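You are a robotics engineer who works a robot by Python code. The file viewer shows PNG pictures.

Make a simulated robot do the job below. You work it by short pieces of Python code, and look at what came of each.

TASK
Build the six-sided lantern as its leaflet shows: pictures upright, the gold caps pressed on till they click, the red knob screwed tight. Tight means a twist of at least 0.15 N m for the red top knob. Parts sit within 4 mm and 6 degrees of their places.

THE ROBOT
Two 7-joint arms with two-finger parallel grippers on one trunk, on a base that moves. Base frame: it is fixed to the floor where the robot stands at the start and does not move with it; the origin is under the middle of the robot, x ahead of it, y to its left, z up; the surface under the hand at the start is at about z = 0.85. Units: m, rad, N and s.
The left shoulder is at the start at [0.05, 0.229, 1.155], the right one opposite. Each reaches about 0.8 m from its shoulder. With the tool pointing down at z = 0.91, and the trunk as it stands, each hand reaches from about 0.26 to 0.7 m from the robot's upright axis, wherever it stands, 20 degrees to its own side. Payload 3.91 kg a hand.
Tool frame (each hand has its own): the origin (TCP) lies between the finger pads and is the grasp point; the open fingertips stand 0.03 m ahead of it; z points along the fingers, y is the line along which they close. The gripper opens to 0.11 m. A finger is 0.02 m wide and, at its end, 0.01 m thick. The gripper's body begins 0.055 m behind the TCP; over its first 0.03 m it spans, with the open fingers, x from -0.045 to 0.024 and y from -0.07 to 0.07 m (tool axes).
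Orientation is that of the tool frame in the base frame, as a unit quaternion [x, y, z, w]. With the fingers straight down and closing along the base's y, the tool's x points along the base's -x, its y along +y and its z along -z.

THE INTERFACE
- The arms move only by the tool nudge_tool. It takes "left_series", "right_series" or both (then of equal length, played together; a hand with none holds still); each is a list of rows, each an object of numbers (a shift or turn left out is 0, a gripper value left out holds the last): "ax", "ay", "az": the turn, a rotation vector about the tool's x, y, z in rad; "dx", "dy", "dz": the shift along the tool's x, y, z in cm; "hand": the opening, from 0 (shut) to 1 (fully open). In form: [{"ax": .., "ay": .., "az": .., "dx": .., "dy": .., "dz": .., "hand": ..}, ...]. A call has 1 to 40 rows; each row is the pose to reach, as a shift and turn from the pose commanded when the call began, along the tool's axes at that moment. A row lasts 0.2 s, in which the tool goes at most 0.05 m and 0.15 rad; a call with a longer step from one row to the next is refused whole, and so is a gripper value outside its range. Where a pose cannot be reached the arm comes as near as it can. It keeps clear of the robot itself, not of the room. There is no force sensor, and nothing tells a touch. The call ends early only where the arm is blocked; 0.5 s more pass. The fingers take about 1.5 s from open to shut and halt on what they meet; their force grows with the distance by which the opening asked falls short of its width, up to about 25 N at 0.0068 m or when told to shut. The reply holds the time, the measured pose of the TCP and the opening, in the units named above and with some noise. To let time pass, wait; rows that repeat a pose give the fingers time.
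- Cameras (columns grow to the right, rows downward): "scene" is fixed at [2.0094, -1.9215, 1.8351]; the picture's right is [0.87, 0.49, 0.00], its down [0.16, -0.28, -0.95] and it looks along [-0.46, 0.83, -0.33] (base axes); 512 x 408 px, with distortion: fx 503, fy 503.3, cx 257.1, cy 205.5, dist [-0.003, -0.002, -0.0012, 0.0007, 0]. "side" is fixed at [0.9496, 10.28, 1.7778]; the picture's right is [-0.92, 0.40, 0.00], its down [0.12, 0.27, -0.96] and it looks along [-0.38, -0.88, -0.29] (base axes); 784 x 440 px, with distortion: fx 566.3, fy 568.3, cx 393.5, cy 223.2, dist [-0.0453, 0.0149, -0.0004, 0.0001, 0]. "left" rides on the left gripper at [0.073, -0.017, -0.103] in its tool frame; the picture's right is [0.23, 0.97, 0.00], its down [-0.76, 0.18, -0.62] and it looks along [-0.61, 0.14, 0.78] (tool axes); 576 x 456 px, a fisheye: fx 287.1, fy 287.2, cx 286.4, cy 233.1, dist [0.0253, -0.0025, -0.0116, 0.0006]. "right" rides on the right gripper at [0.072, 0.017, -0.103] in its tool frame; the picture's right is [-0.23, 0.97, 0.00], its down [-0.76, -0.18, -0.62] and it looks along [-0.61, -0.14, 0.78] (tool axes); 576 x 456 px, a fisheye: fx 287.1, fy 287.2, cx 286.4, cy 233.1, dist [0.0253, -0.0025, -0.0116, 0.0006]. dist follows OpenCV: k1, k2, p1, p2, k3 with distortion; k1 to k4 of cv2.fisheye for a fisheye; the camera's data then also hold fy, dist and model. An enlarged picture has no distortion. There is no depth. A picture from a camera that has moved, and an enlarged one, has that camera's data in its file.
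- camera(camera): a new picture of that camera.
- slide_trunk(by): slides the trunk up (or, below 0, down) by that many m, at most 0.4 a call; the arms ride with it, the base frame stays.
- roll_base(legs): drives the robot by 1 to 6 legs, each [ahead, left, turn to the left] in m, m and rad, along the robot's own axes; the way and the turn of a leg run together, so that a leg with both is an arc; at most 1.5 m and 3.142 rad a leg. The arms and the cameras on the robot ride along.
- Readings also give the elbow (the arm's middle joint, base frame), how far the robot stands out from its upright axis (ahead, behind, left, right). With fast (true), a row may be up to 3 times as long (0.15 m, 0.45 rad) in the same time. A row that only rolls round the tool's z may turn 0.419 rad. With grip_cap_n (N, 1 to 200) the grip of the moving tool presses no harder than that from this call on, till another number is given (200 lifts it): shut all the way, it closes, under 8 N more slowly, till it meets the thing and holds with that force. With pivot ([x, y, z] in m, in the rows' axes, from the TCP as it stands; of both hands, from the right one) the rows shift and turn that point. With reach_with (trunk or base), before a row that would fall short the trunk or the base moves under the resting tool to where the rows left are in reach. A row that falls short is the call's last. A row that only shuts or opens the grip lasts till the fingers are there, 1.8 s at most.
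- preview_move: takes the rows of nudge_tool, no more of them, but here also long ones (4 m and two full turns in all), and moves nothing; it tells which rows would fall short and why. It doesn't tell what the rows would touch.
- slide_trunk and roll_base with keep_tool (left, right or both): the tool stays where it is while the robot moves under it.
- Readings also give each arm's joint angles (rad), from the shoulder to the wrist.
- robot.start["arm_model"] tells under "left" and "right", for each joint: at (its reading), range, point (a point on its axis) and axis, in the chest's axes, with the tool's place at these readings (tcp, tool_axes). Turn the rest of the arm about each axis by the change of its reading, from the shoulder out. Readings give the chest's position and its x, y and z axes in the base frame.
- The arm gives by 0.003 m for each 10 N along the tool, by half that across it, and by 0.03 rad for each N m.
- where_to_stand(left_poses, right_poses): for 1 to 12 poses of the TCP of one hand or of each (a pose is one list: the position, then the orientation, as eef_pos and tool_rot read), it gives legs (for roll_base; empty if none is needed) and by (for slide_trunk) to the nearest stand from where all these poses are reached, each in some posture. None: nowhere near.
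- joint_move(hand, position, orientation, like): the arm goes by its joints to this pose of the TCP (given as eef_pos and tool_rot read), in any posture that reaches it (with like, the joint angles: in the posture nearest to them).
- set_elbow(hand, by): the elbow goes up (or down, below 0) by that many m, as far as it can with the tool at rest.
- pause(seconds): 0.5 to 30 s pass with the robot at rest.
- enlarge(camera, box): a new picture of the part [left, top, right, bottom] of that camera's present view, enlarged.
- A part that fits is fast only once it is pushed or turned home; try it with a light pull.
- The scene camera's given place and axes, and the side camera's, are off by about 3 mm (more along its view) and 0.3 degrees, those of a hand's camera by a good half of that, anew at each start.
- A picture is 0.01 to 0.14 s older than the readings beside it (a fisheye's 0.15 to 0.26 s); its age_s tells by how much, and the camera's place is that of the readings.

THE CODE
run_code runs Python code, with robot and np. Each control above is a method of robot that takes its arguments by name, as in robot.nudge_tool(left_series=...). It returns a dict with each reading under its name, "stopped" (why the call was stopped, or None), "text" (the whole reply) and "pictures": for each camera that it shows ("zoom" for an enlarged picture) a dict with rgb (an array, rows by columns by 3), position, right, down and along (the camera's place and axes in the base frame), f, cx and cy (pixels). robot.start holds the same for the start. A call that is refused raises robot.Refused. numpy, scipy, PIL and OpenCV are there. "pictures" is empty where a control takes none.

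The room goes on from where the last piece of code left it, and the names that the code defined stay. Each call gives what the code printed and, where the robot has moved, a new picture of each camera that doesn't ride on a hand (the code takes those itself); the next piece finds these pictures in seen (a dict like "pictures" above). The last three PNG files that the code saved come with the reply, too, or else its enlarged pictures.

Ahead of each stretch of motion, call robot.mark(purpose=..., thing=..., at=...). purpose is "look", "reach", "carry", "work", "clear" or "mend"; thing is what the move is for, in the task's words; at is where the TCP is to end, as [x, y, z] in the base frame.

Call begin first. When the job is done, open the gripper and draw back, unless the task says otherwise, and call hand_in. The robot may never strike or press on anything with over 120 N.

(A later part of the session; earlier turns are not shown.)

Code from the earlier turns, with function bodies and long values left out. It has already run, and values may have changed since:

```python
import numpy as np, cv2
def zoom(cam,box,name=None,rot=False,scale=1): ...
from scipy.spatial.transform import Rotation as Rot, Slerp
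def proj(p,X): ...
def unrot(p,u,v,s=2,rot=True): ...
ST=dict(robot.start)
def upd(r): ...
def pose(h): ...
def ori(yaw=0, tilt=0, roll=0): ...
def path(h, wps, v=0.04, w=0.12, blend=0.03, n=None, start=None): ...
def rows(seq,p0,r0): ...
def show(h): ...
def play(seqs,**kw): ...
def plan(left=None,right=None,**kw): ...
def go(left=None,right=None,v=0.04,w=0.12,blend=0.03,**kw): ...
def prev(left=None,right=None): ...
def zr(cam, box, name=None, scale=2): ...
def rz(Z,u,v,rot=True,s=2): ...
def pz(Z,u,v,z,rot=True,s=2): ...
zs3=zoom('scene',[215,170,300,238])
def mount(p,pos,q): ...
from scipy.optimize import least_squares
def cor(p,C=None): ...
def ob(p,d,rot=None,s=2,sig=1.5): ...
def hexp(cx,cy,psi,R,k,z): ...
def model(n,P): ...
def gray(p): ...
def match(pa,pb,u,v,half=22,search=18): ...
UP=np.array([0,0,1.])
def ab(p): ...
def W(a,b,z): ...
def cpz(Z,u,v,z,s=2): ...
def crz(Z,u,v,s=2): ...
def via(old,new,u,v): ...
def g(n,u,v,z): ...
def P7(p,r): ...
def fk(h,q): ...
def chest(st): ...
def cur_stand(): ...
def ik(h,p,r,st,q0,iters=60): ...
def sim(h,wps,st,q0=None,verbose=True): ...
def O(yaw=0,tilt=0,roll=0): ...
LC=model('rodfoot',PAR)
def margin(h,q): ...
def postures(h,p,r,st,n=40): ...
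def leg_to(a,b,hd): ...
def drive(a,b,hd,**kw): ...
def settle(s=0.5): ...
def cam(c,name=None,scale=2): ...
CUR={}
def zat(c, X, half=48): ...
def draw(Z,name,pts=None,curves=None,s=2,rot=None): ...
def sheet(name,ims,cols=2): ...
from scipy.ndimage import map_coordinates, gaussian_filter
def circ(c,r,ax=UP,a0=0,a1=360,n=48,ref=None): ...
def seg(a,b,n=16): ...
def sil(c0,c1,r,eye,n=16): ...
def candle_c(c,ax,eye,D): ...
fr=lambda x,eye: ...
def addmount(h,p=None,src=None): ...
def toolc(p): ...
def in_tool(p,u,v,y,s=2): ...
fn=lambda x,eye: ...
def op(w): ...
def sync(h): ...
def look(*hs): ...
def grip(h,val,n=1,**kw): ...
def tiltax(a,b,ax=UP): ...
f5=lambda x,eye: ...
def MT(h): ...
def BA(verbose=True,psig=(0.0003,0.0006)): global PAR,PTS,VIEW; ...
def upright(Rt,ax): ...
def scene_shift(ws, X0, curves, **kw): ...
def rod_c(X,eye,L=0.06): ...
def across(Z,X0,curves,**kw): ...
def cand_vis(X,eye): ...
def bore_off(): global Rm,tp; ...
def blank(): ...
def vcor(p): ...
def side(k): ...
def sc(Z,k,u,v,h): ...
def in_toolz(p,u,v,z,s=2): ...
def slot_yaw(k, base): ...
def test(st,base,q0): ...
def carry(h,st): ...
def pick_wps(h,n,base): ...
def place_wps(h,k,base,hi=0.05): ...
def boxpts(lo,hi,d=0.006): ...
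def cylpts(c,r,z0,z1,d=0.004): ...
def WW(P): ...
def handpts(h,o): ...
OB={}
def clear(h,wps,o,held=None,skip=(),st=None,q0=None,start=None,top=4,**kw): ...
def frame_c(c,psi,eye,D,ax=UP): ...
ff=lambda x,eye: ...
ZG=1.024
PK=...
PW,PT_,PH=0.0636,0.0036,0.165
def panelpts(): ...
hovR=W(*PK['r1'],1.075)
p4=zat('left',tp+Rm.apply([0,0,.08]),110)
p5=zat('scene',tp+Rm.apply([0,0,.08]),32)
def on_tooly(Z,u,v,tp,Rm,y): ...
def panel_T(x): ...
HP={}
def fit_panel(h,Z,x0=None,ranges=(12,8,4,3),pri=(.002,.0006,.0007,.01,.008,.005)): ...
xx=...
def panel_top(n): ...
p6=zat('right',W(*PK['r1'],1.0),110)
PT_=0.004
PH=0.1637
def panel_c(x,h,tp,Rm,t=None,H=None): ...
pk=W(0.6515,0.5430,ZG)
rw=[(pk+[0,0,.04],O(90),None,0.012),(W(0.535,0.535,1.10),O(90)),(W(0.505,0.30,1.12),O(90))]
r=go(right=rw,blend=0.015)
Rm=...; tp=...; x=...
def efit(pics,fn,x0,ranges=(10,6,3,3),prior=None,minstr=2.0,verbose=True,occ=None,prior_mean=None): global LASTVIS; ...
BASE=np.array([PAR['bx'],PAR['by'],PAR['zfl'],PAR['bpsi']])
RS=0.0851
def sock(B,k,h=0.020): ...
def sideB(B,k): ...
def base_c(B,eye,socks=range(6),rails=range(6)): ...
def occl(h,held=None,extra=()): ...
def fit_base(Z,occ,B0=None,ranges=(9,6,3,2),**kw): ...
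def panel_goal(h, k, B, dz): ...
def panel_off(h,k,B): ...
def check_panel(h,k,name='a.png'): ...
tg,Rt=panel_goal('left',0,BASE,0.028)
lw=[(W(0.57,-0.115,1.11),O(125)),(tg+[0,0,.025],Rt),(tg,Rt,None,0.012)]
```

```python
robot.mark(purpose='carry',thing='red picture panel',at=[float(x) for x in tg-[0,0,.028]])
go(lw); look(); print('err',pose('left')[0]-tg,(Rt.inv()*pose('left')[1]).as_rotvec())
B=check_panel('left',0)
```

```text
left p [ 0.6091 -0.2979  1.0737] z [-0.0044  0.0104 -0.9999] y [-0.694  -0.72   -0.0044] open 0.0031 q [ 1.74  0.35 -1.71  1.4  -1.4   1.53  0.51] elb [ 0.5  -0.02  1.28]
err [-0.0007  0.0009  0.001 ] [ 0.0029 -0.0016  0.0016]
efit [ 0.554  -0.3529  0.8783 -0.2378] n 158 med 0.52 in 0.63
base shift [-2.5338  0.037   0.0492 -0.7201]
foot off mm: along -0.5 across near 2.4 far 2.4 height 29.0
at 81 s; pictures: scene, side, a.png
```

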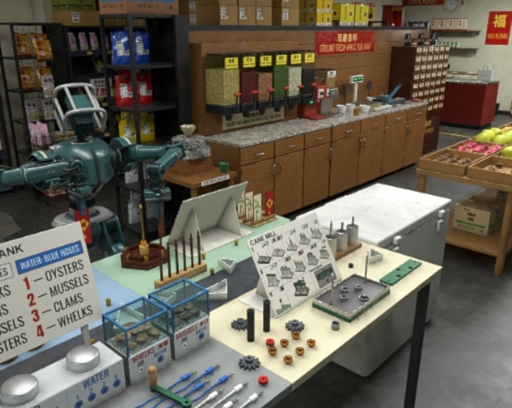

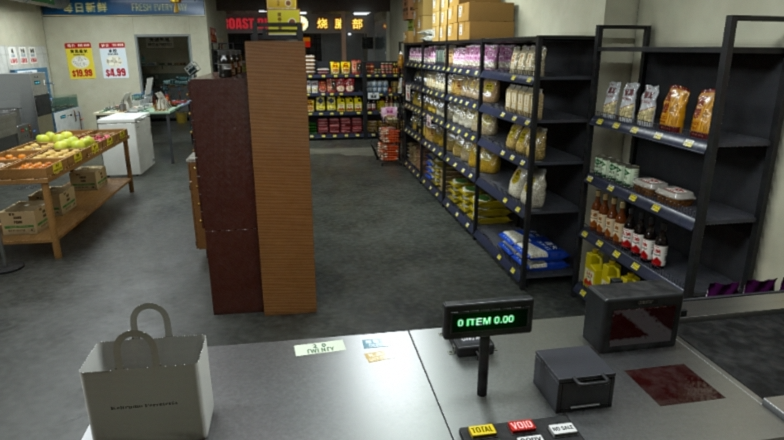

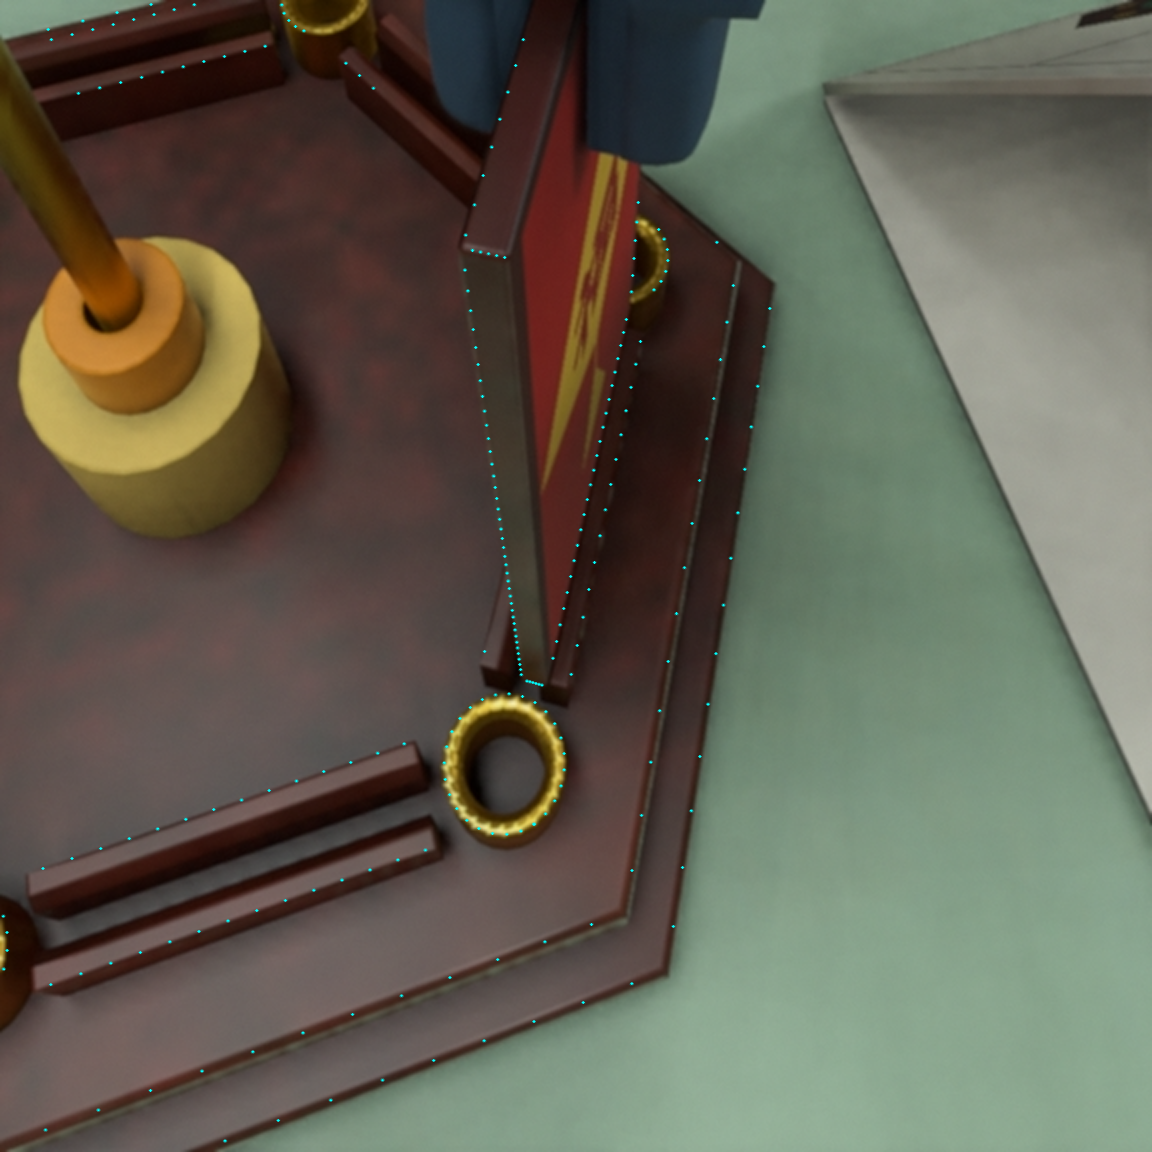

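```python
def approach_panel(h,k,B,dz,v=0.003):
    tg,Rt=panel_goal(h,k,B,dz); go(**{h:[(tg,Rt)]},v=v); look(); return check_panel(h,k,'a.png')
def check_panel(h,k,name='a.png',B0=None,s=1):
    tp,Rm=pose(h); Z=zat(h,sideB(BASE,k)[0]+[0,0,.03],85)
    x=efit([Z],lambda x,eye: panel_c(x,h,tp,Rm),HP[h],ranges=(4,3,2),prior=(.0003,.0002,.0002,.002,.003,.002),verbose=False)
    if np.abs(x-HP[h]).max()>0.002: print('in-hand change',x-HP[h])
    HP[h]=x; B=fit_base(Z,occl(h,panelpts()),B0); print('base shift',(B-BASE)*1000); panel_off(h,k,B)
    cv=np.vstack(base_c(B,cor(Z)['position']))[LASTVIS[0]]
    if name: draw(Z,name,curves=[cv]+panel_c(x,h,tp,Rm),s=s)
    return B
B=approach_panel('left',0,B,0.023)
```

```text
left p [ 0.6065 -0.298   1.0678] z [-0.0063  0.0112 -0.9999] y [-0.694  -0.72   -0.0037] open 0.0031 q [ 1.72  0.35 -1.71  1.41 -1.41  1.52  0.52] elb [ 0.5  -0.02  1.28]
efit [ 0.5549 -0.3527  0.8784 -0.2373] n 147 med 0.50 in 0.71
base shift [-1.706   0.2713  0.1721 -0.2274]
foot off mm: along 0.9 across near 0.3 far 0.3 height 21.8
at 83 s; pictures: scene, side, a.png
```

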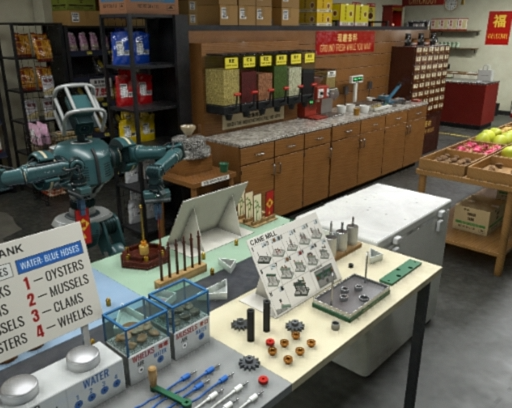

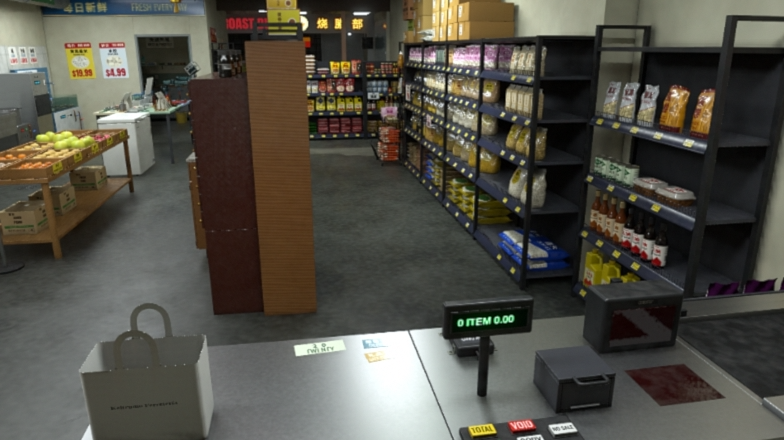

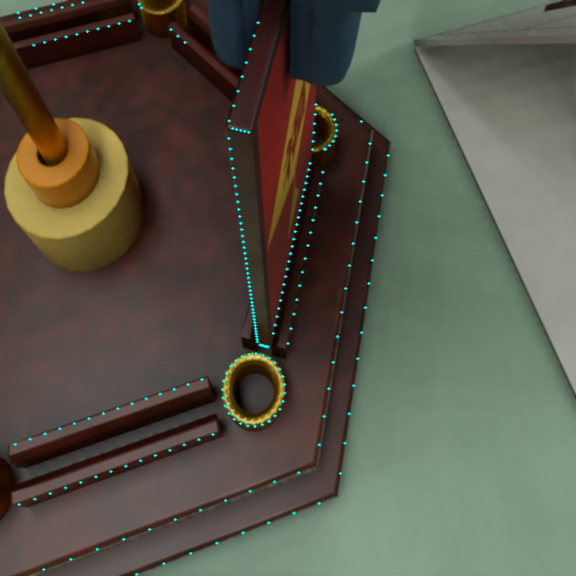

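```python
def insert_panel(h,k,B,dz=0.0008):
    t1,Rt=panel_goal(h,k,B,0.0215); t2,_=panel_goal(h,k,B,dz); t1[2]=min(t1[2],pose(h)[0][2])
    go(**{h:[(t1,Rt,None,0.001),(t2,Rt)]},v=0.005,blend=0.0003); look(); print('err',pose(h)[0]-t2); return check_panel(h,k,'a.png',B)
B=insert_panel('left',0,B)
```

```text
left p [ 0.6069 -0.2983  1.046 ] z [-0.0067  0.0048 -1.    ] y [-0.6907 -0.7231  0.0011] open 0.0031 q [ 1.69  0.35 -1.73  1.41 -1.44  1.48  0.52] elb [ 0.5  -0.02  1.26]
err [ 0.0005 -0.0008 -0.0003]
in-hand change [-0.0001  0.0001  0.     -0.0029 -0.006  -0.0002]
efit [ 0.555  -0.3525  0.8784 -0.2391] n 119 med 0.67 in 0.60
base shift [-1.5659  0.4371  0.1086 -1.998 ]
foot off mm: along -0.5 across near -1.2 far -1.3 height 0.5
at 85 s; pictures: scene, side, a.png
```

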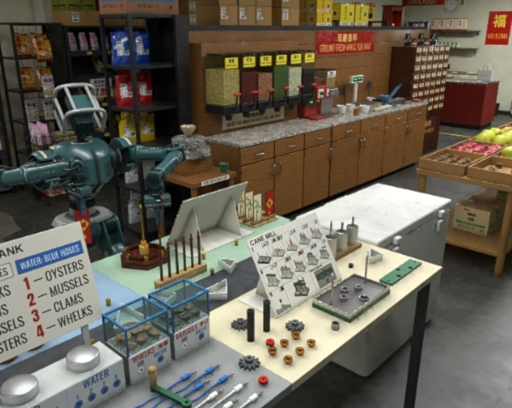

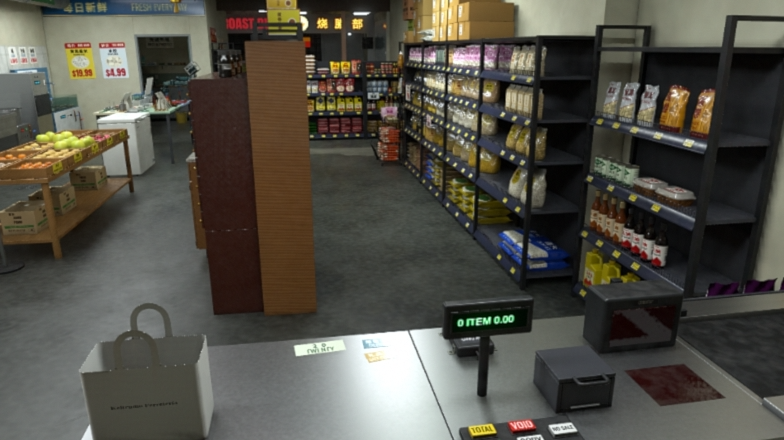

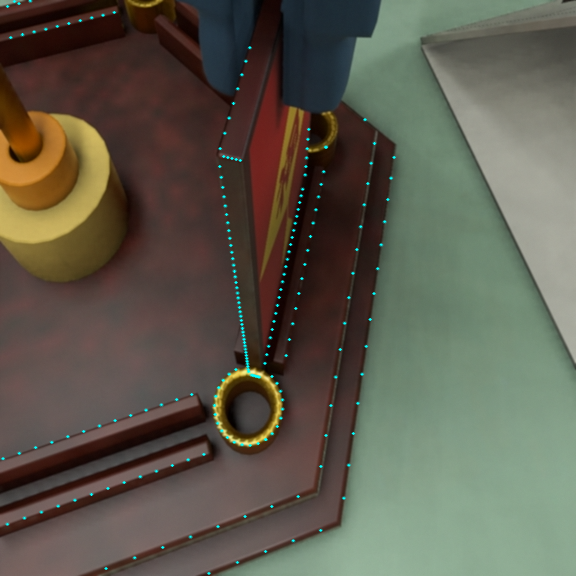

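```python
def add_panel(k):
    c,al,nv=sideB(BASE,k); OB['L_p%d'%k]=c+boxpts([-PW/2,-.002,0],[PW/2,.002,PH],.004)@np.array([al,nv,UP])
def hold(h,n): p,r=pose(h); return [(p,r,None)]*n
def CARRY(h): return W(0.505,0.0 if h=='left' else -0.42,1.12)
add_panel(0); tp,Rm=pose('left')
lw=[(tp+[0,0,.05],Rm,None,0.02),(W(0.60,-0.07,1.125),O(125),op(0.028)),(CARRY('left'),O(90))]
clear('left',lw,0.02,blend=0.015)
tg,Rt=panel_goal('right',4,BASE,0.026)
rw=[(W(0.60,-0.34,1.11),O(55)),(tg+[0,0,.02],Rt),(tg,Rt,None,0.01)]
clear('right',rw,0.004,panelpts())
robot.mark(purpose='clear',thing='red picture panel',at=[float(x) for x in lw[-1][0]])
grip('left',op(0.02))
robot.mark(purpose='carry',thing='second red picture panel',at=[float(x) for x in tg-[0,0,.026]])
play({'left':path('left',lw,blend=0.015),'right':hold('right',3)+path('right',rw)}); look()
B=check_panel('right',4,s=2)
```

```text
rows 14 ik err 0.0001 margin 0.33 q [ 1.84  1.03 -1.59  2.18 -1.33  1.67 -0.4 ] hand-L_p0 7mm@0 hand-rod 10mm@1 hand-leaflet 43mm@0
rows 13 ik err 0.0001 margin 0.34 q [ 1.72  0.33 -1.69  1.4   1.72 -1.51  0.53] held-base 6mm@12 hand-rod 17mm@12 held-candle 52mm@12 held-table 53mm@12
opening 0.0202 None
left p [ 0.4907 -0.1209  1.1197] z [-0.0016 -0.0012 -1.    ] y [-0.9724  0.2332  0.0012] open 0.0283 q [ 1.82  1.03 -1.58  2.18 -1.34  1.66 -0.4 ] elb [0.42 0.17 1.28]
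right p [ 0.5785 -0.4224  1.0684] z [ 0.0079  0.0012 -1.    ] y [-0.2849  0.9586 -0.0012] open 0.0036 q [ 1.71  0.32 -1.7   1.4   1.71 -1.51  0.54] elb [ 0.36 -0.63  1.27]
efit [ 0.5584 -0.3531  0.8783 -0.2351] n 154 med 0.57 in 0.72
base shift [ 1.8032 -0.1779  0.0849  2.0343]
foot off mm: along -1.4 across near -1.4 far -1.2 height 23.9
at 90 s; pictures: scene, side, a.png
```

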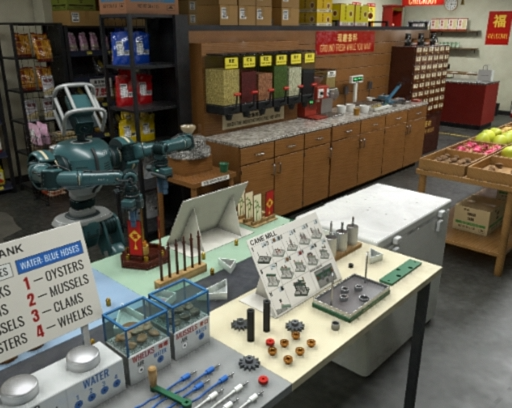

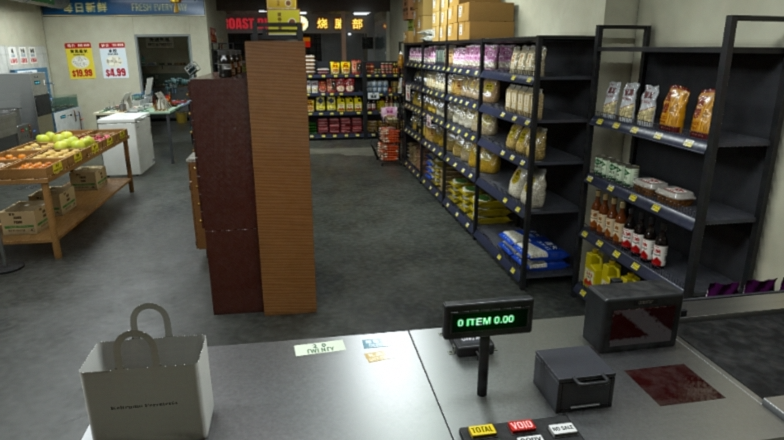

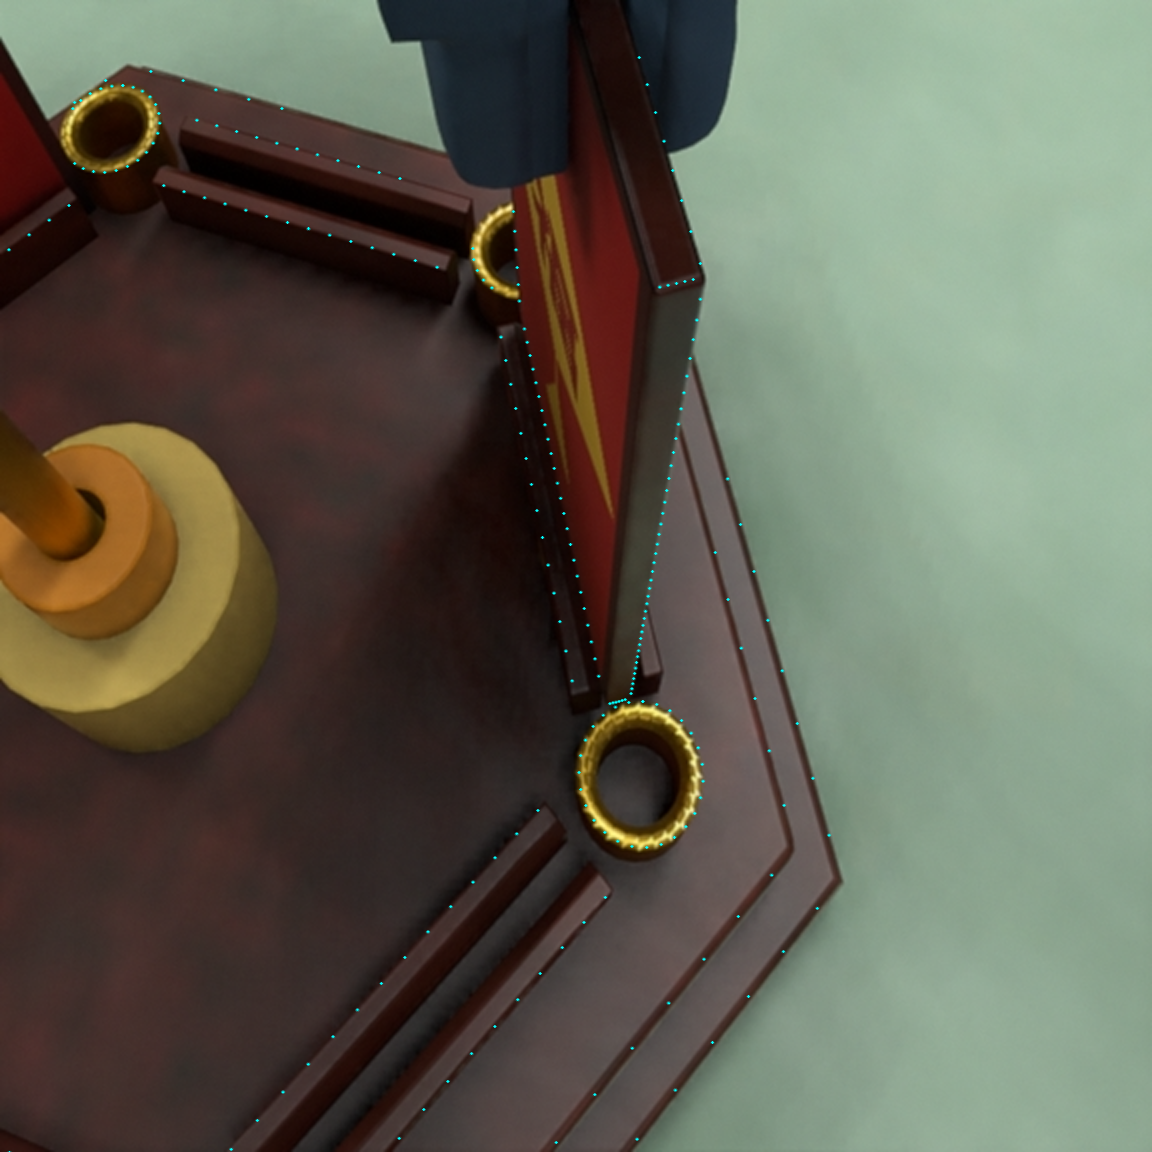

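```python
def offs(h,k,B):
    tp,Rm=pose(h); c,Rr=panel_T(HP[h]); cs,al,nv=sideB(B,k); F=tp+Rm.apply(c+Rr.apply([0,0,PH]))-cs; return F@al,F@nv,F[2]
def seat_panel(h,k,B):
    for i in range(3):
        a,c,z=offs(h,k,B)
        if abs(a)<0.001 and abs(c)<0.0015: break
        if i==2: print('not lined up'); return B,False
        B=approach_panel(h,k,B,min(z,0.0232),v=0.002)
    x0=HP[h].copy(); B=insert_panel(h,k,B); return B,True
B,ok=seat_panel('right',4,B)
```

```text
right p [ 0.5774 -0.4218  1.0679] z [ 0.0152  0.0063 -0.9999] y [-0.2946  0.9556  0.0016] open 0.0036 q [ 1.71  0.33 -1.69  1.4   1.7  -1.5   0.52] elb [ 0.36 -0.63  1.27]
in-hand change [-0.0002 -0.     -0.0001 -0.0015  0.0026 -0.0001]
efit [ 0.5573 -0.3517  0.8783 -0.235 ] n 140 med 0.60 in 0.72
base shift [0.7075 1.2112 0.0621 2.1128]
foot off mm: along 0.7 across near -0.8 far -1.1 height 22.8
right p [ 0.5772 -0.4244  1.0471] z [ 0.0119  0.0018 -0.9999] y [-0.2908  0.9568 -0.0018] open 0.0036 q [ 1.67  0.33 -1.71  1.4   1.68 -1.47  0.53] elb [ 0.36 -0.63  1.26]
err [-0.0002 -0.0023  0.0005]
in-hand change [-0.0001 -0.      0.      0.0019 -0.0045  0.0001]
efit [ 0.557  -0.3538  0.8783 -0.234 ] n 132 med 0.42 in 0.68
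base shift [ 0.4061 -0.8358  0.0159  3.1247]
foot off mm: along 0.6 across near 0.1 far 0.0 height 1.3
at 93 s; pictures: scene, side, a.png
```

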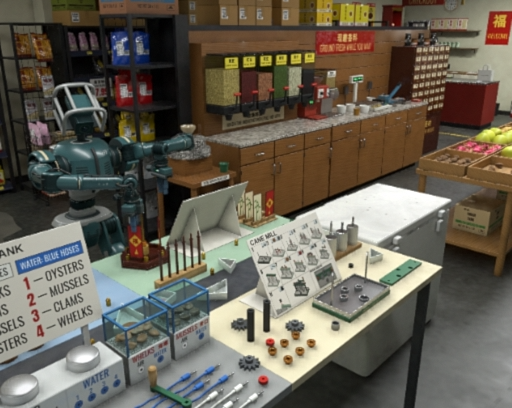

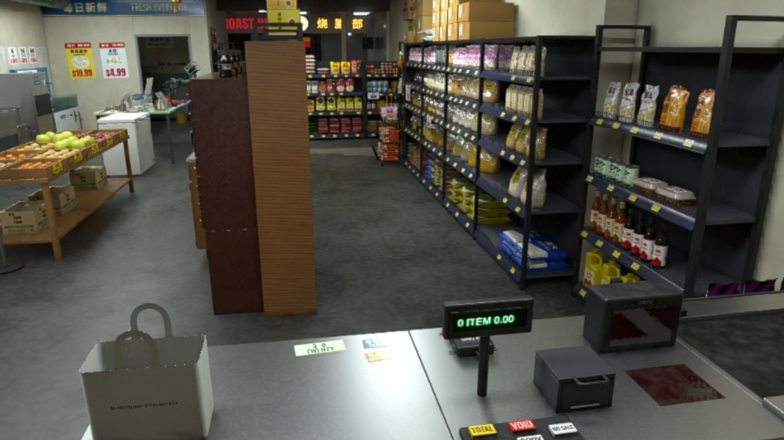

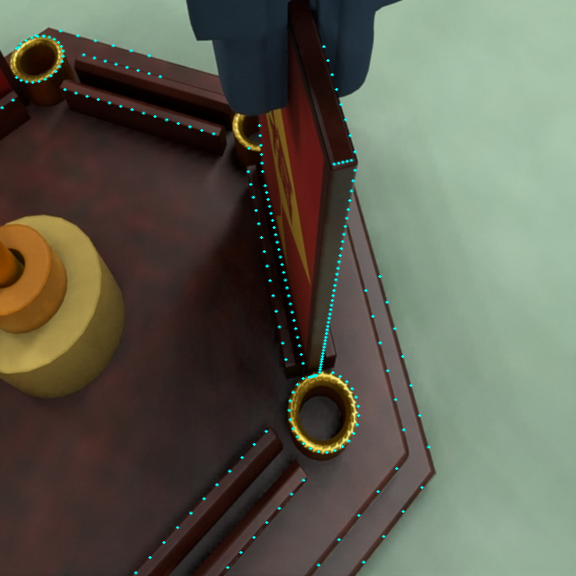

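```python
add_panel(4); tp,Rm=pose('right')
rw=[(tp+[0,0,.05],Rm,None,0.02),(W(0.60,-0.35,1.125),O(55),op(0.028)),(CARRY('right'),O(90))]
clear('right',rw,0.02,blend=0.015)
robot.mark(purpose='clear',thing='red picture panel',at=[float(x) for x in rw[-1][0]])
grip('right',op(0.02)); go(right=rw,blend=0.015)
cam('scene'); draw(zat('scene',LC+[0,0,.1],40),'a.png')
robot.mark(purpose='reach',thing='third red picture panel',at=[float(x) for x in W(*PK['r2'],ZG)])
r=drive(0.15,0.50,0); sync('left'); sync('right')
pk=W(0.7105,0.5434,ZG); lw=[(pk+[0,0,.06],O(90)),(pk,O(90),None,0.015)]
clear('left',lw,0.028,blend=0.015)
```

```text
rows 14 ik err 0.0001 margin 0.33 q [ 1.81  0.98 -1.56  2.18  1.8  -1.66 -0.36] hand-L_p4 7mm@0 hand-rod 12mm@0
opening 0.0202 None
right p [ 0.3929 -0.5278  1.1202] z [ 0.0056 -0.0007 -1.    ] y [-0.9728  0.2317 -0.0056] open 0.0282 q [ 1.8   0.98 -1.55  2.18  1.79 -1.66 -0.36] elb [ 0.21 -0.76  1.28]
leg [ 0.004  0.719 -0.001] stopped None stand [0.153 0.502 0.331 0.079] [0.2656, 0.4532, -0.232] [0.414, 0.295, 0.543, 0.533]
rows 13 ik err 0.0001 margin 0.35 q [ 1.59  0.17 -1.68  1.09 -1.5   1.49 -0.67] hand-r2 6mm@12 hand-g2 48mm@12 hand-g1 57mm@12
at 104 s; pictures: scene, side, a.png
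```

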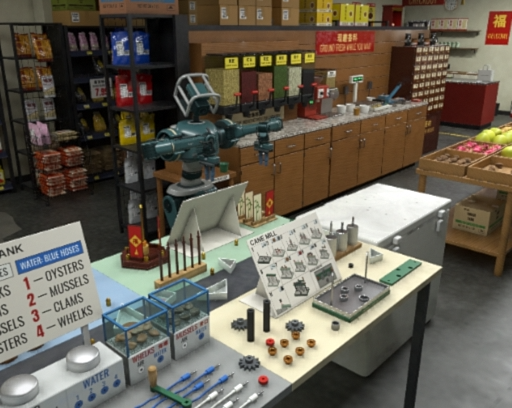

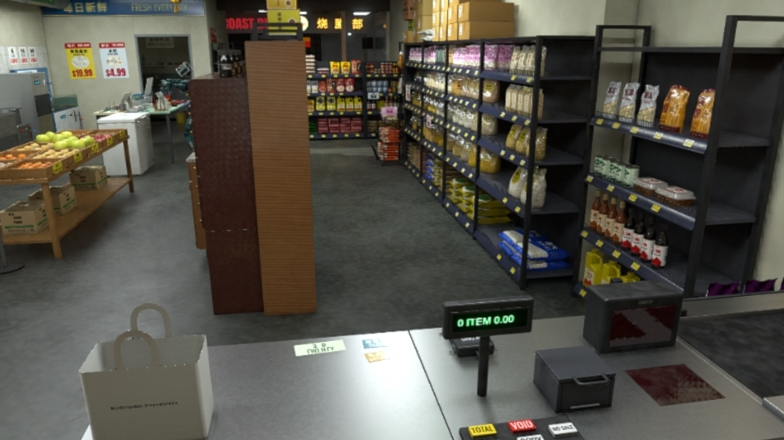

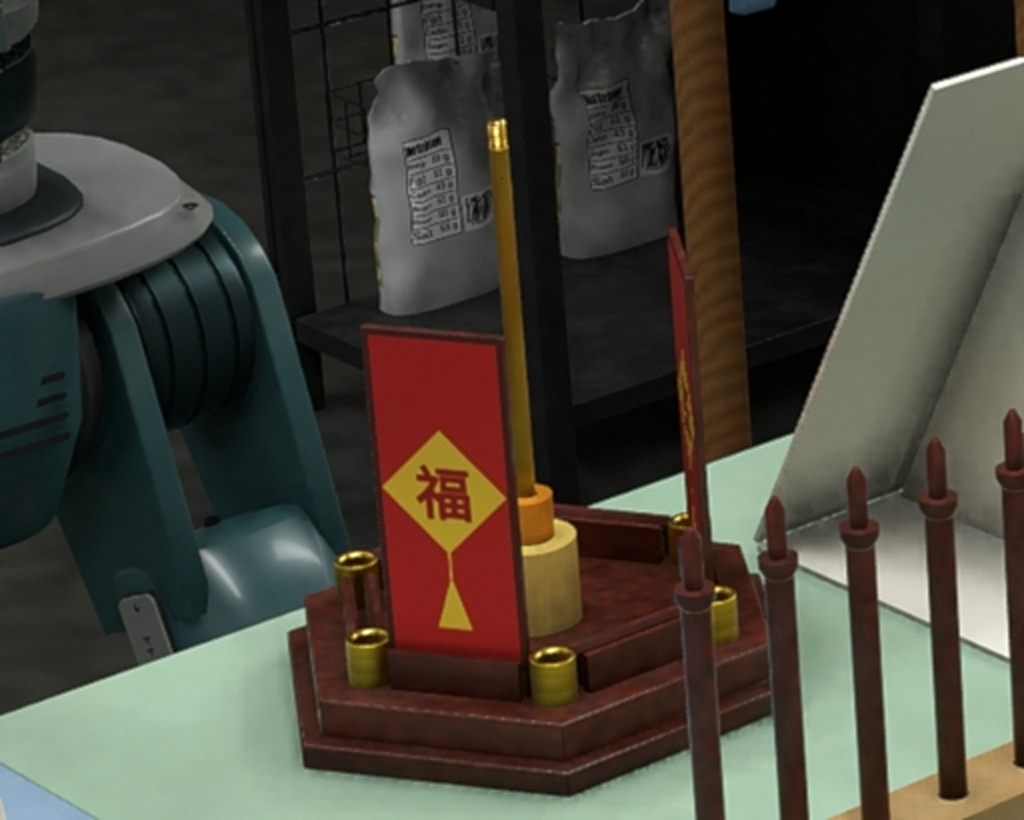

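```python
def rack_shift():
    Z=zoom('scene',[215,170,300,238]); s=[np.array(match(zs3,Z,u,v,14,10)[:2])-[u,v] for u,v in((240,342),(372,288),(222,322))]; print('rack shift px',np.round(s,1).tolist()); return np.abs(s).max()
if rack_shift()<2.0:
    go(lw,blend=0.015); grip('left',0); del OB['r2']
    lw=[(pk+[0,0,.04],O(90),None,0.012),(W(0.64,0.62,1.10),O(90)),(W(0.505,0.72,1.12),O(90))]
    clear('left',lw,0.004,panelpts(),blend=0.015,skip=('rack','table'))
    pk=W(0.5915,0.4530,ZG); rw=[(pk+[0,0,.06],O(90)),(pk,O(90),None,0.015)]; clear('right',rw,0.028,blend=0.015)
    robot.mark(purpose='carry',thing='third red picture panel',at=[float(x) for x in lw[-1][0]])
    r=play({'left':path('left',lw,blend=0.015),'right':hold('right',6)+path('right',rw,blend=0.015)})
    sync('right'); Z=zat('right',W(*PK['g0'],1.0),110); draw(Z,'a.png',s=1)
```

```text
rack shift px [[0.0, 0.0], [0.0, 0.0], [-0.0, -0.0]]
left p [0.8195 0.3602 1.0253] z [-0.0012  0.0016 -1.    ] y [-0.9728  0.2317  0.0016] open 0.0283 q [ 1.59  0.18 -1.67  1.09 -1.5   1.49 -0.66] elb [0.68 0.63 1.23]
opening 0.0033 None
rows 13 ik err 0.0001 margin 0.32 q [ 1.82  1.02 -1.57  2.19 -1.34  1.67 -0.4 ] held-g2 26mm@0 hand-g2 47mm@0
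rows 11 ik err 0.0002 margin 0.35 q [ 1.62  0.41 -1.68  1.72  1.6  -1.47 -0.26] hand-g0 6mm@10 hand-g1 21mm@10
left p [0.6604 0.5818 1.1196] z [-0.0003 -0.0028 -1.    ] y [-0.9704  0.2414 -0.0003] open 0.0033 q [ 1.82  1.04 -1.56  2.2  -1.34  1.67 -0.4 ] elb [0.59 0.87 1.27]
right p [0.6814 0.3014 1.0256] z [ 0.004  -0.0019 -1.    ] y [-0.9728  0.2317 -0.0044] open 0.0282 q [ 1.62  0.41 -1.68  1.72  1.6  -1.48 -0.26] elb [0.52 0.05 1.24]
at 111 s; pictures: scene, side, a.png
```

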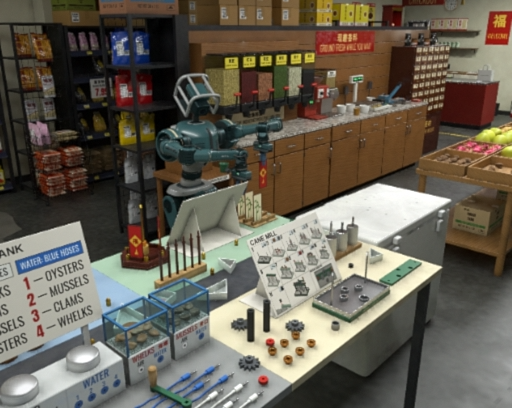

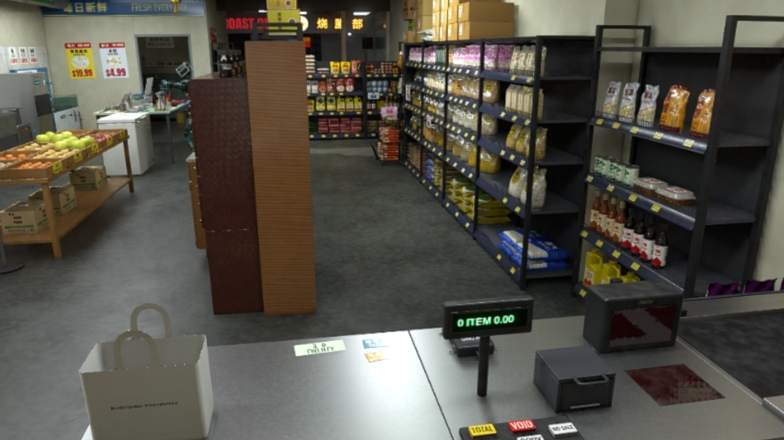

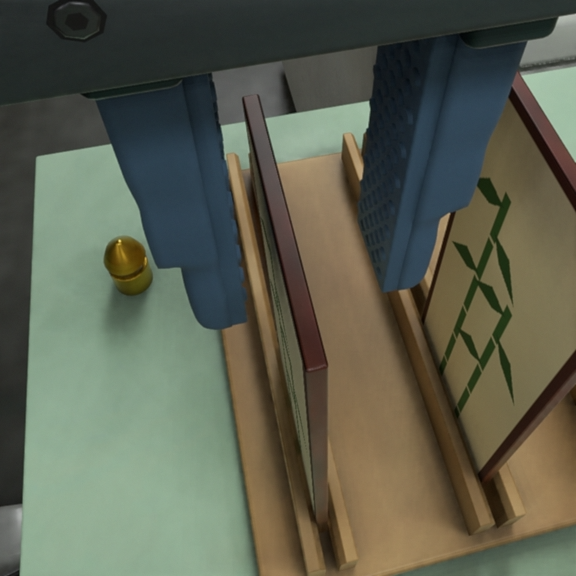

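```python
robot.mark(purpose='reach',thing='bamboo picture panel',at=[float(x) for x in pk])
grip('right',0); del OB['g0']
rw=[(pk+[0,0,.04],O(90),None,0.012),(W(0.53,0.42,1.10),O(90)),(W(0.505,0.30,1.12),O(90))]
clear('right',rw,0.004,panelpts(),blend=0.015,skip=('rack','table'))
robot.mark(purpose='carry',thing='bamboo picture panel',at=[float(x) for x in rw[-1][0]])
r=go(right=rw,blend=0.015)
def fit_both():
    ims=[]
    for h in('left','right'):
        tp,Rm=pose(h); Z=zat(h,tp+Rm.apply([0,0,.08]),110); x=fit_panel(h,Z,[0,0,.003,0,0.005,0],pri=(.002,.0004,.001,.005,.008,.003)); ims.append(draw(Z,None,curves=panel_c(x,h,tp,Rm),s=1))
    sheet('b.png',ims)
if not r['stopped']:
    robot.mark(purpose='carry',thing='third red picture panel',at=[float(x) for x in np.r_[side(2)[0][:2],1.045]])
    drive(0.15,-0.21,0); look(); fit_both()
    BL=BASE+[-0.0018,0.0002,0,0]; BR=BASE+[0.001,0,0,0.002]
    tg,Rt=panel_goal('left',2,BL,0.026)
    lw=[(W(0.53,-0.16,1.11),O(90)),(tg+[0,0,.015],Rt),(tg,Rt,None,0.01)]
    clear('left',lw,0.004,panelpts())
```

```text
opening 0.0034 None
rows 11 ik err 0.0002 margin 0.31 q [ 1.8   0.99 -1.54  2.2   1.8  -1.68 -0.34] hand-g1 33mm@0 held-g1 50mm@0 held-leaflet 59mm@4
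right p [0.5611 0.1735 1.1195] z [-0.0069  0.0023 -1.    ] y [-0.9707  0.2402  0.0072] open 0.0034 q [ 1.8   0.98 -1.54  2.19  1.81 -1.68 -0.34] elb [ 0.38 -0.07  1.27]
leg [-0.003 -0.713 -0.006] stopped None stand [ 0.148 -0.212 -0.585  0.078] [0.0932, -0.2366, -0.248] [0.409, 0.295, 0.545, 0.534]
efit [-0.0004  0.0001  0.0031 -0.0012  0.0016 -0.0022] n 89 med 0.25 in 0.91
bottom centre in tool [-0.0001  0.0003  0.1668]
efit [-0.0003  0.      0.0032  0.0003  0.0012  0.0022] n 89 med 0.18 in 0.98
bottom centre in tool [-0.0001 -0.      0.1669]
rows 10 ik err 0.0001 margin 0.31 q [ 1.71  0.29 -1.64  1.77 -1.44  1.52 -0.1 ] held-base 6mm@9 hand-rod 17mm@9 held-candle 51mm@9 held-table 53mm@9
at 121 s; pictures: scene, side, b.png
```

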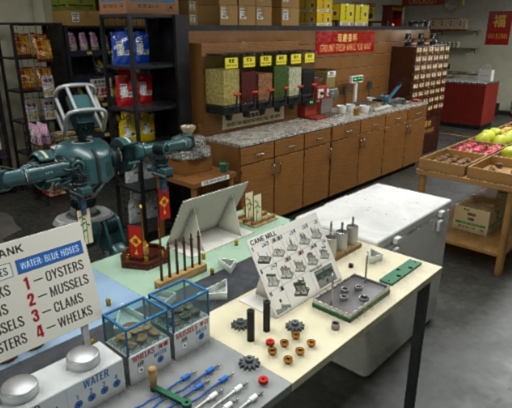

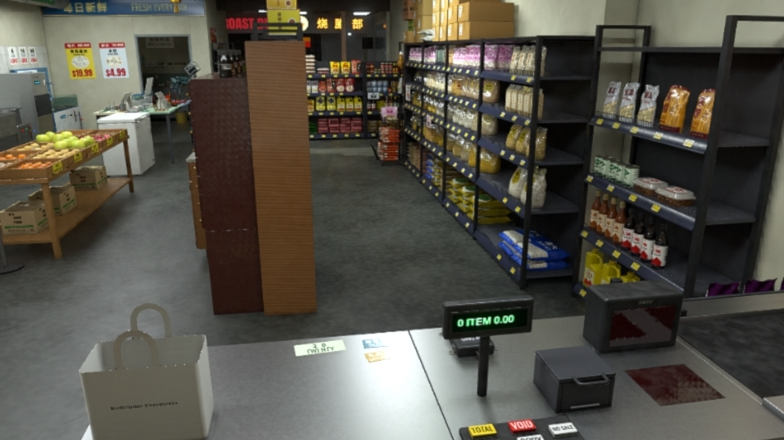

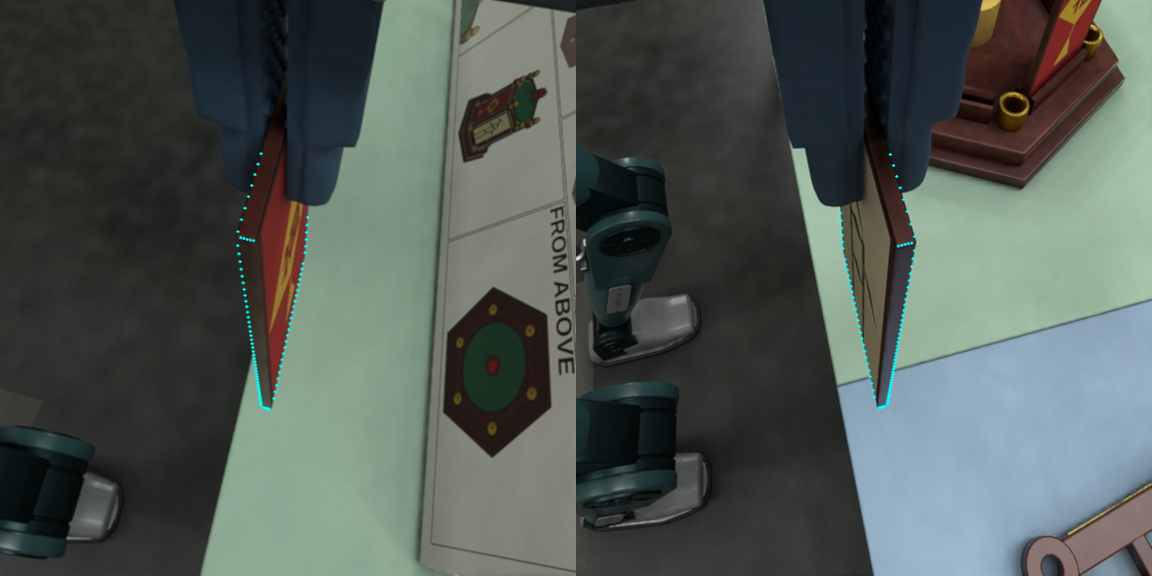

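```python
r=go(lw); look(); B=check_panel('left',2,'b.png')
if not r['stopped']: B,ok=seat_panel('left',2,B)
```

```text
left p [ 0.4864 -0.3346  1.0728] z [-0.0012  0.0016 -1.    ] y [-0.9718  0.2359  0.0016] open 0.0033 q [ 1.7   0.29 -1.62  1.75 -1.45  1.53 -0.11] elb [ 0.5  -0.04  1.27]
efit [ 0.5549 -0.3522  0.8784 -0.238 ] n 160 med 0.60 in 0.74
base shift [-1.6891  0.7691  0.1839 -0.8749]
foot off mm: along 0.8 across near -0.1 far 0.0 height 26.8
left p [ 0.4853 -0.3349  1.0468] z [ 0.0047  0.0037 -1.    ] y [-0.9711  0.2387 -0.0037] open 0.0033 q [ 1.67  0.28 -1.66  1.76 -1.5   1.5  -0.1 ] elb [ 0.5  -0.04  1.26]
err [ 0.0006  0.0005 -0.0002]
in-hand change [-0.0001  0.0001  0.     -0.0037 -0.0055 -0.0005]
efit [ 0.556  -0.3522  0.8785 -0.2385] n 126 med 0.36 in 0.79
base shift [-0.5203  0.708   0.2445 -1.3754]
foot off mm: along -2.0 across near 0.2 far 0.2 height 0.5
at 128 s; pictures: scene, side, b.png, a.png
```

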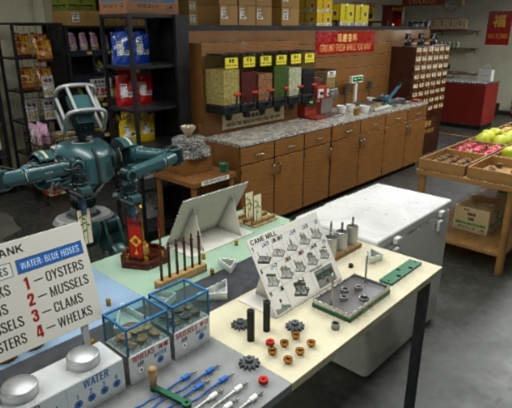

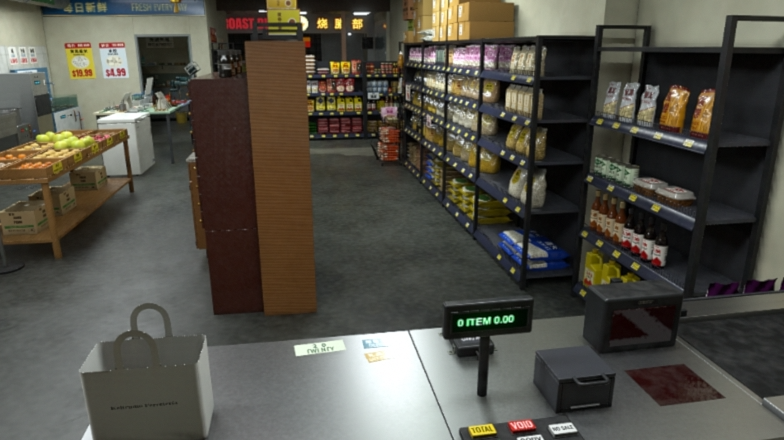

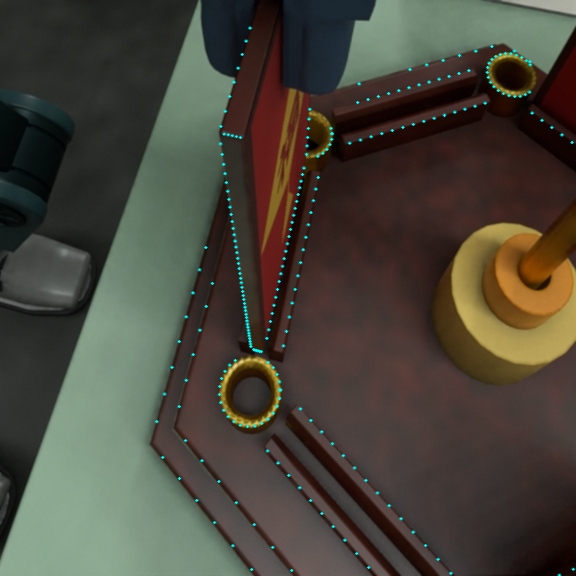

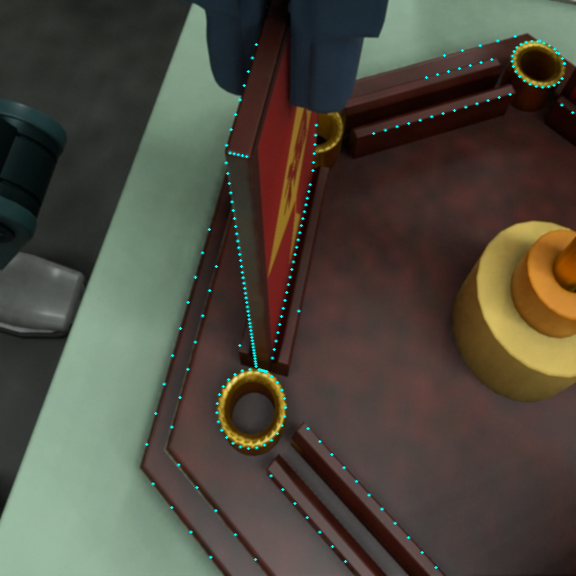

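```python
add_panel(2); tp,Rm=pose('left')
lw=[(tp+[0,0,.05],Rm,None,0.02),(CARRY('left'),O(90),op(0.028))]
clear('left',lw,0.02,blend=0.015)
tg,Rt=panel_goal('right',5,BR,0.026)
rw=[(W(0.66,-0.385,1.115),O(90)),(W(0.735,-0.30,1.11),O(90)),(W(0.728,-0.215,1.10),Rt,None,0.03),(tg+[0,0,.012],Rt,None,0.02),(tg,Rt,None,0.008)]
clear('right',rw,0.004,panelpts(),top=6,blend=0.02); r=prev(right=rw)
```

```text
rows 10 ik err 0.0002 margin 0.32 q [ 1.8   1.02 -1.55  2.19 -1.34  1.68 -0.38] hand-L_p2 7mm@0 hand-rod 9mm@0
rows 16 ik err 0.0001 margin 0.33 q [ 1.65  0.05 -1.61  1.    1.66 -1.58 -0.64] held-base 6mm@15 held-L_p0 17mm@14 held-L_p4 17mm@15 hand-rod 19mm@15 hand-L_p0 36mm@15 hand-L_p4 36mm@15
every row is in reach
at 128 s; pictures: scene, side
```

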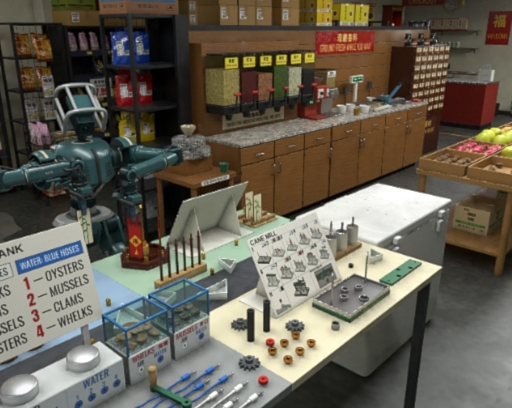

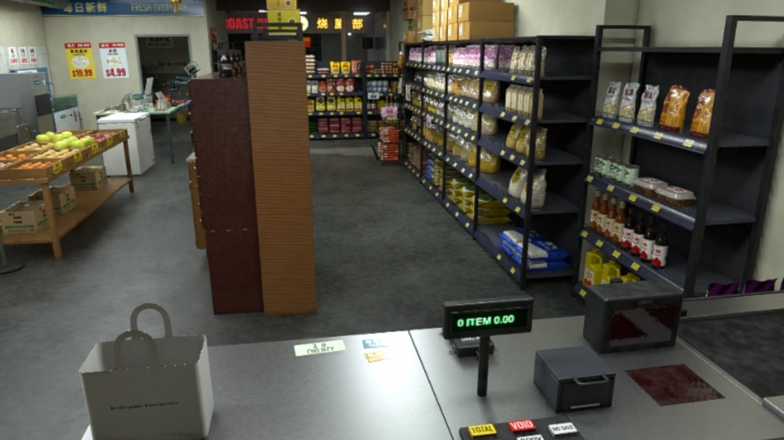

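```python
robot.mark(purpose='clear',thing='third red picture panel',at=[float(x) for x in lw[-1][0]])
grip('left',op(0.02))
robot.mark(purpose='carry',thing='bamboo picture panel',at=[float(x) for x in tg-[0,0,.026]])
r=play({'left':path('left',lw,blend=0.015),'right':hold('right',1)+path('right',rw,blend=0.02)}); look()
B=check_panel('right',5,'b.png')
if not r['stopped']: B,ok=seat_panel('right',5,B)
```

```text
opening 0.0204 None
left p [ 0.4911 -0.1189  1.1207] z [ 0.0031  0.0025 -1.    ] y [-0.9734  0.229  -0.0025] open 0.0284 q [ 1.8   1.01 -1.55  2.18 -1.35  1.68 -0.38] elb [0.43 0.17 1.27]
right p [ 0.629  -0.3703  1.0708] z [ 0.0003  0.0028 -1.    ] y [-0.9731  0.2305  0.0003] open 0.0034 q [ 1.64  0.06 -1.6   1.    1.65 -1.59 -0.64] elb [ 0.39 -0.55  1.25]
efit [ 0.5577 -0.3526  0.8782 -0.2389] n 103 med 0.88 in 0.60
base shift [ 1.1633  0.3375 -0.061  -1.7605]
foot off mm: along -0.2 across near 0.6 far 0.1 height 26.3
right p [ 0.6275 -0.3704  1.0481] z [-0.0012  0.0016 -1.    ] y [-0.9711  0.2387  0.0016] open 0.0034 q [ 1.6   0.06 -1.61  1.01  1.62 -1.56 -0.63] elb [ 0.39 -0.55  1.24]
err [ 0.0006 -0.0007  0.0013]
in-hand change [-0.0001 -0.      0.      0.0023 -0.0037 -0.0002]
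efit [ 0.5587 -0.3527  0.8781 -0.2401] n 83 med 0.66 in 0.61
base shift [ 2.0913  0.2348 -0.1252 -3.0076]
foot off mm: along -0.2 across near 0.1 far 0.1 height 2.1
at 136 s; pictures: scene, side, b.png, a.png
```

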